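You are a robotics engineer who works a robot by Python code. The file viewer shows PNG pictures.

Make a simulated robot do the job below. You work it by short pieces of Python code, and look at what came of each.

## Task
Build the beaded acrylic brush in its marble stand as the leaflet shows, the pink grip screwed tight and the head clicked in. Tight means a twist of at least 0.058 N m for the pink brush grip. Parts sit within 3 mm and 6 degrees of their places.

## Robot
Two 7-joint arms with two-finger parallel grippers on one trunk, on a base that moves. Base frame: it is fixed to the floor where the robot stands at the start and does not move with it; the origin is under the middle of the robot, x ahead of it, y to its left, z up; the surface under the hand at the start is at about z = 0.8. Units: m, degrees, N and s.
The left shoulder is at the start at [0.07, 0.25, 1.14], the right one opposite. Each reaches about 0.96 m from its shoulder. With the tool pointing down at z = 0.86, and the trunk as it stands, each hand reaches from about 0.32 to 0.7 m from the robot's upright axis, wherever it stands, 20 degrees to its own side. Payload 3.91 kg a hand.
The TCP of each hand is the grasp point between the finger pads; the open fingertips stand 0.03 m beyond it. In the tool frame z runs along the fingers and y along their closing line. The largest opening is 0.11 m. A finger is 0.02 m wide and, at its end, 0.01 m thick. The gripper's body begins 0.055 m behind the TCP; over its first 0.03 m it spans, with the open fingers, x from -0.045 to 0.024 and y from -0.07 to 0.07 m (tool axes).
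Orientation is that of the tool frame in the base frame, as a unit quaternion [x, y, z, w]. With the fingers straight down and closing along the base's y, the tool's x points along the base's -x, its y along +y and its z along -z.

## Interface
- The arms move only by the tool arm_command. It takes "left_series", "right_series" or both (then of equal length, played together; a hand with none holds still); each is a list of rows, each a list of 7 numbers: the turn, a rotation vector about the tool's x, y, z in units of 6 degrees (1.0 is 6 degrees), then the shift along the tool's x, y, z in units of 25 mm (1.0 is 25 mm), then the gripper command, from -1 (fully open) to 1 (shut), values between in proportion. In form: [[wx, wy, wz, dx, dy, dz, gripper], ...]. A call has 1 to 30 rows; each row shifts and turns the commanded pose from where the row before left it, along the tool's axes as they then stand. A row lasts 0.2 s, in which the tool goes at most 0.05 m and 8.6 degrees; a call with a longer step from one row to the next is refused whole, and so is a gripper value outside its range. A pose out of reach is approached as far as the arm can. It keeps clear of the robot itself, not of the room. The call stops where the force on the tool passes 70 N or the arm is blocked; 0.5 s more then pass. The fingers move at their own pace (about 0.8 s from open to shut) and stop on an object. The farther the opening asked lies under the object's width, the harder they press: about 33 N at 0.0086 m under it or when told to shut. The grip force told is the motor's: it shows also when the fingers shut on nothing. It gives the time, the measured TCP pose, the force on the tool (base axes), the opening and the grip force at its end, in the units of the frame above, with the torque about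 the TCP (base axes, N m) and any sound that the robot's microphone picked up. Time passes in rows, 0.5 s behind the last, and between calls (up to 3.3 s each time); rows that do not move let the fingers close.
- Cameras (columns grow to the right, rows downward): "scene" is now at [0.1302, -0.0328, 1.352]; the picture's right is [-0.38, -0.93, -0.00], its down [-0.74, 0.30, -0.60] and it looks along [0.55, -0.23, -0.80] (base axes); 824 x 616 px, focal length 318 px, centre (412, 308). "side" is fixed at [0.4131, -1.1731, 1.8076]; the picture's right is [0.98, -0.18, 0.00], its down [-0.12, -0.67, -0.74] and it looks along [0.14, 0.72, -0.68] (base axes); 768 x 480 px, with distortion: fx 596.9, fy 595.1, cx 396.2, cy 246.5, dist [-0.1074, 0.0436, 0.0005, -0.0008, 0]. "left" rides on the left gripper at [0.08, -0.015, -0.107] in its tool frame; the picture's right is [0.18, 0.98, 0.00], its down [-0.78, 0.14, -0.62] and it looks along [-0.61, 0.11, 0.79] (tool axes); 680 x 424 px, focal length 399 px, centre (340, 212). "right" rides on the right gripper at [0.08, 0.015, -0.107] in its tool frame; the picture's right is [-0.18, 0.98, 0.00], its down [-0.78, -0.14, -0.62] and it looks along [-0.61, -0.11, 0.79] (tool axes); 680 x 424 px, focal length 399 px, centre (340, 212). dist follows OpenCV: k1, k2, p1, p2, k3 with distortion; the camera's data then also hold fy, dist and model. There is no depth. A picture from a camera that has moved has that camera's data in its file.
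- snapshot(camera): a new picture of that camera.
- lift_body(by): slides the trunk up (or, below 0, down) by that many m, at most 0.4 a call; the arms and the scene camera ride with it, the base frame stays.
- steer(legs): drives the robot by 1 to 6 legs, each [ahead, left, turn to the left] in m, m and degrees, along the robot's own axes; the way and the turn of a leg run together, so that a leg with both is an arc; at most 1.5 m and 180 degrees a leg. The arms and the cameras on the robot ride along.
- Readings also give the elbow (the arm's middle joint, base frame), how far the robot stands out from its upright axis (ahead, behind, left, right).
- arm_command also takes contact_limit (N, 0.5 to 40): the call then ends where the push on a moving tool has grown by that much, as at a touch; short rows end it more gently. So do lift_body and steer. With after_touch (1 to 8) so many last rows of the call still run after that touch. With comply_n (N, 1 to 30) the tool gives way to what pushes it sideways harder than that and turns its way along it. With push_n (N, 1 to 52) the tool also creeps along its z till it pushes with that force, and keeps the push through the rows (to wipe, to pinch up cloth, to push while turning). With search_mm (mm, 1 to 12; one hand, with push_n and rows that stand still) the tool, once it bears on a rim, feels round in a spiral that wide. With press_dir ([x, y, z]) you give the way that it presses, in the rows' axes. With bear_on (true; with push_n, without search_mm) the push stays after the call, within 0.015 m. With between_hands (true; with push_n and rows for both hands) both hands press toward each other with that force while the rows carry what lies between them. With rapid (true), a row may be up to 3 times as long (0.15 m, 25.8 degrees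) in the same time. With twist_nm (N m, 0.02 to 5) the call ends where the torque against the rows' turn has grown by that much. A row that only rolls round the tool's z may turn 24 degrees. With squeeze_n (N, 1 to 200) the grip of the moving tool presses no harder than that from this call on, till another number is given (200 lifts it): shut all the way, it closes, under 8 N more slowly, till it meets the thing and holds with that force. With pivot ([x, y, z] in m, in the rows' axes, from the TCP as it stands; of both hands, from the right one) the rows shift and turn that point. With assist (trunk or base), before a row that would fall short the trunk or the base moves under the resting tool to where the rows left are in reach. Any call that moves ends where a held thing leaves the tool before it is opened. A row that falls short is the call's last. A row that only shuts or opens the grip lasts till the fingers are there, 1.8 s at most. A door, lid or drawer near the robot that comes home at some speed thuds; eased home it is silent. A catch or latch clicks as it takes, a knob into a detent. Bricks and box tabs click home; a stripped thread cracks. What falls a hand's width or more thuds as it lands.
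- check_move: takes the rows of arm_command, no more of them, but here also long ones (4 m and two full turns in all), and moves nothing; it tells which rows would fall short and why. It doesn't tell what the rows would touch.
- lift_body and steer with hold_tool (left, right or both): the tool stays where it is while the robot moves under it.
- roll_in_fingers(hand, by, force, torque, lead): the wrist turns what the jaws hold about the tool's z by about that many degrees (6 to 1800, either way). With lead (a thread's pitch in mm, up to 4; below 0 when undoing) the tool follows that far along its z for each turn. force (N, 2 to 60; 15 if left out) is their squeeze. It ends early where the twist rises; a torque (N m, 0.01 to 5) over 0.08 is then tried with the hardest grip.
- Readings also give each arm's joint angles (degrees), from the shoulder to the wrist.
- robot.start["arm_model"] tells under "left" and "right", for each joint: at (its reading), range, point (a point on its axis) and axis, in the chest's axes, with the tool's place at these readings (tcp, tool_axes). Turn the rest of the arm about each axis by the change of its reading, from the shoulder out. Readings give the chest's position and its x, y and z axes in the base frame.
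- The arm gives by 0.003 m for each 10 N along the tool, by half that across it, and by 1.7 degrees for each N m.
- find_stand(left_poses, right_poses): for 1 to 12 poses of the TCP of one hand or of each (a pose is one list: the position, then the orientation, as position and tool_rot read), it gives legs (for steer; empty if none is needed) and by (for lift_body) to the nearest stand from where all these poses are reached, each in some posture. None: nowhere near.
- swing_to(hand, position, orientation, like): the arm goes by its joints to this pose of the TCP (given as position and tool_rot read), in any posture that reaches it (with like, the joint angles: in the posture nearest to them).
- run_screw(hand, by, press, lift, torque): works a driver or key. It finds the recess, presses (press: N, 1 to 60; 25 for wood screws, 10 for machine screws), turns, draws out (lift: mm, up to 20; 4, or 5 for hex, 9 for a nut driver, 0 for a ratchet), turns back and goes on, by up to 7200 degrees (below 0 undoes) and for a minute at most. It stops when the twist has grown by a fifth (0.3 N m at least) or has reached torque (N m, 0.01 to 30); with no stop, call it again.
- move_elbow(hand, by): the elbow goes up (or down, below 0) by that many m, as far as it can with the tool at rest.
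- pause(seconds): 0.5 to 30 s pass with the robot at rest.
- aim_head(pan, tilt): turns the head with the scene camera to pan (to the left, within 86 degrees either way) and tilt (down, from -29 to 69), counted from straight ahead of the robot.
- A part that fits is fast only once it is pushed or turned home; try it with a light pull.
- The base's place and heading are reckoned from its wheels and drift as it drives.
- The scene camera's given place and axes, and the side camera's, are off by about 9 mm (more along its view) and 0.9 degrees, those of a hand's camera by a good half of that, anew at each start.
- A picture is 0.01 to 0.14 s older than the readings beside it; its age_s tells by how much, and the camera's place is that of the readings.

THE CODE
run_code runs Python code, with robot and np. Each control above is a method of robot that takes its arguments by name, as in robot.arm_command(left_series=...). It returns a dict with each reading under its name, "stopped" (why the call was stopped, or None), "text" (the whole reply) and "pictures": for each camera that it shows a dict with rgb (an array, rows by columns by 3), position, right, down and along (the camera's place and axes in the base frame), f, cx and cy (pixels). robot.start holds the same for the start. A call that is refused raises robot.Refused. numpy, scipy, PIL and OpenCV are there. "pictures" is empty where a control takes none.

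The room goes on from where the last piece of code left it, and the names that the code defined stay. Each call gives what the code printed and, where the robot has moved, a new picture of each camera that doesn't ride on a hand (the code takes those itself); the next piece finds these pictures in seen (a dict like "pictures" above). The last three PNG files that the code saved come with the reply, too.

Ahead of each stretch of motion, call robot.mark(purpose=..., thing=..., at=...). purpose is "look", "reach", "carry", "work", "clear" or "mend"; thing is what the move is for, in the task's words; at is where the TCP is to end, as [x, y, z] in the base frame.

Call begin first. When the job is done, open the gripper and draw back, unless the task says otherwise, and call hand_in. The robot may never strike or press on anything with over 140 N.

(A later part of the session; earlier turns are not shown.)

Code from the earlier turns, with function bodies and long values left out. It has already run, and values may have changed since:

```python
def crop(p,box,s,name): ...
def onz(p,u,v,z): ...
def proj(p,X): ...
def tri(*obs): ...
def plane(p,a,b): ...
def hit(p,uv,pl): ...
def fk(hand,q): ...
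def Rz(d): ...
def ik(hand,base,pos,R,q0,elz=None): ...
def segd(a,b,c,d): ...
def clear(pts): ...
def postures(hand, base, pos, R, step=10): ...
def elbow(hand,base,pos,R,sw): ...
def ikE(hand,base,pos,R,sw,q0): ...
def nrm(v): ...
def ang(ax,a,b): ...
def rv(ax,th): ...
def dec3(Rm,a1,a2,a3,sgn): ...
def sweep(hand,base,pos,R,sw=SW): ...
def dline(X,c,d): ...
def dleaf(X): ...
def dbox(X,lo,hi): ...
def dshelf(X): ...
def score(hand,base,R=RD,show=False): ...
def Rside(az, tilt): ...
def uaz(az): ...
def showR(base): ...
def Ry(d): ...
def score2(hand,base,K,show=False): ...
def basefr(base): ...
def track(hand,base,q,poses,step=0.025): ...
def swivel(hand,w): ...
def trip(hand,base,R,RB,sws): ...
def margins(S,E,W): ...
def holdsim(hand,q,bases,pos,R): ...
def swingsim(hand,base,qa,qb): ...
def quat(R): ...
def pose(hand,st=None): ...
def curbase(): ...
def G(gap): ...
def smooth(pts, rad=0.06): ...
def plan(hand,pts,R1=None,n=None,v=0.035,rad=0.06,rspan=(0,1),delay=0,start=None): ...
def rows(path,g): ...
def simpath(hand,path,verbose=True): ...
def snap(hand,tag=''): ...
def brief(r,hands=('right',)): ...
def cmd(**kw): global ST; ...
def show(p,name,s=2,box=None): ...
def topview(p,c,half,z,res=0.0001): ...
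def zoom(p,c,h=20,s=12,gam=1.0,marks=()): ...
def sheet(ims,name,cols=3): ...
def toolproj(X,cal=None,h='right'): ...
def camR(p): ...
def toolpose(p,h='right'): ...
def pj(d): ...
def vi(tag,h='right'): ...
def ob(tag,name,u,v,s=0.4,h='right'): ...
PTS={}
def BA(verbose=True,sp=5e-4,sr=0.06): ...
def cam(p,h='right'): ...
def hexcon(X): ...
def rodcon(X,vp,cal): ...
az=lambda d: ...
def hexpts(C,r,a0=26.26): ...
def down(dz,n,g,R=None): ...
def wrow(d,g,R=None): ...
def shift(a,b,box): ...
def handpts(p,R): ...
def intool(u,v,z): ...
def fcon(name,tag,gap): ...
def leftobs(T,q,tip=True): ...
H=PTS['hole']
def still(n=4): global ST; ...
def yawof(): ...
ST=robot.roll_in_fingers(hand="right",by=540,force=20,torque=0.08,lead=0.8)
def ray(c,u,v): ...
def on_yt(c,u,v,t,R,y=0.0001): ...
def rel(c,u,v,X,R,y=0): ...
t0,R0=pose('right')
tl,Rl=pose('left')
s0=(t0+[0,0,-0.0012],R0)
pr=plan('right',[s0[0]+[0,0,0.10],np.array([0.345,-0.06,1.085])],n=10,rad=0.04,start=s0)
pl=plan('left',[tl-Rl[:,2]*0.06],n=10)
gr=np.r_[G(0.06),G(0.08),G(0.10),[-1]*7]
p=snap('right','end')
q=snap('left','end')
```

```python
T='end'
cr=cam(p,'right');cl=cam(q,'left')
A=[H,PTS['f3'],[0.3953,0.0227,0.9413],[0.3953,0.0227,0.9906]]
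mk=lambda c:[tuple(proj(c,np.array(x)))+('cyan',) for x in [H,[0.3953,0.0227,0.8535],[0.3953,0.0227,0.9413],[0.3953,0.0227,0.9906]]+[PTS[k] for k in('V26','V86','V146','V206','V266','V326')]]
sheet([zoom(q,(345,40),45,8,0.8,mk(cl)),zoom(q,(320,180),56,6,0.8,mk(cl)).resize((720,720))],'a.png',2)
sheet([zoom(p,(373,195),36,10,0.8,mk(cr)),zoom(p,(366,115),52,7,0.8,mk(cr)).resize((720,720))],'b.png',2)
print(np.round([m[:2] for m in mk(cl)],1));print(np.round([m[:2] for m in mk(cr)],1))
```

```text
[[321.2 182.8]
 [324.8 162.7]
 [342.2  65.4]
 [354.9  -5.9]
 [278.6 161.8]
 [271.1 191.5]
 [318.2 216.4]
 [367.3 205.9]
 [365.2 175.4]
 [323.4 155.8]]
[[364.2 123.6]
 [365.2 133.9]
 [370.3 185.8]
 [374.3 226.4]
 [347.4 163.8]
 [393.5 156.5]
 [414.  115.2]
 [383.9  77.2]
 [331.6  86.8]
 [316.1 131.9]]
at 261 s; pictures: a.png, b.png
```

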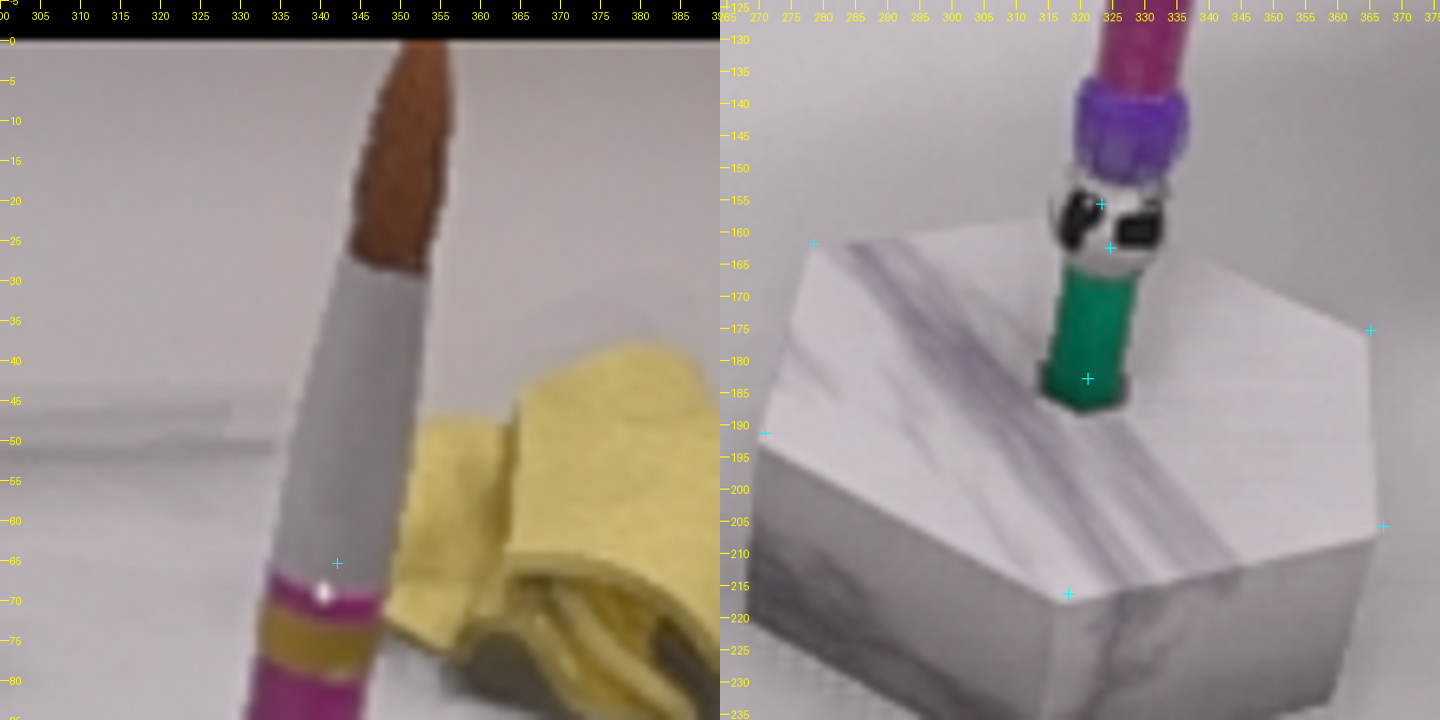

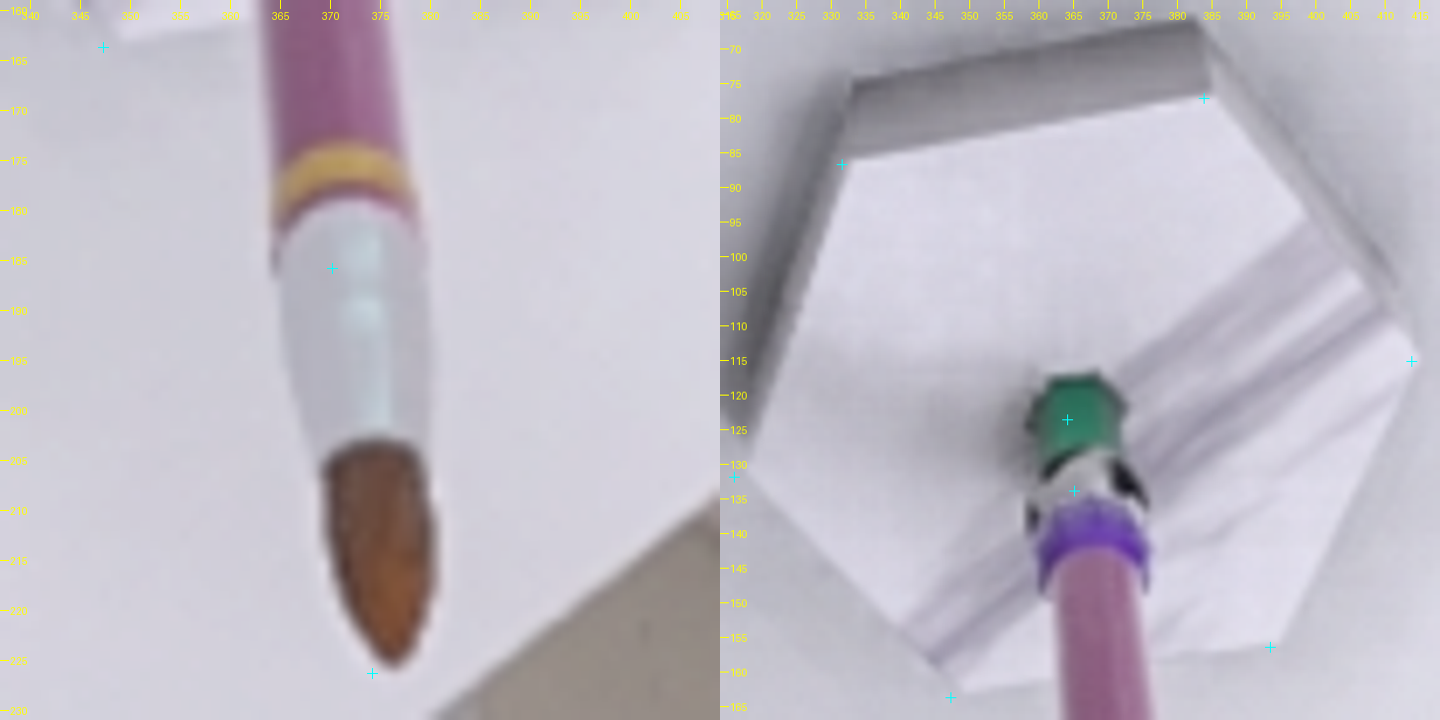

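Request:
hand_in()

```text
Handed in.
```

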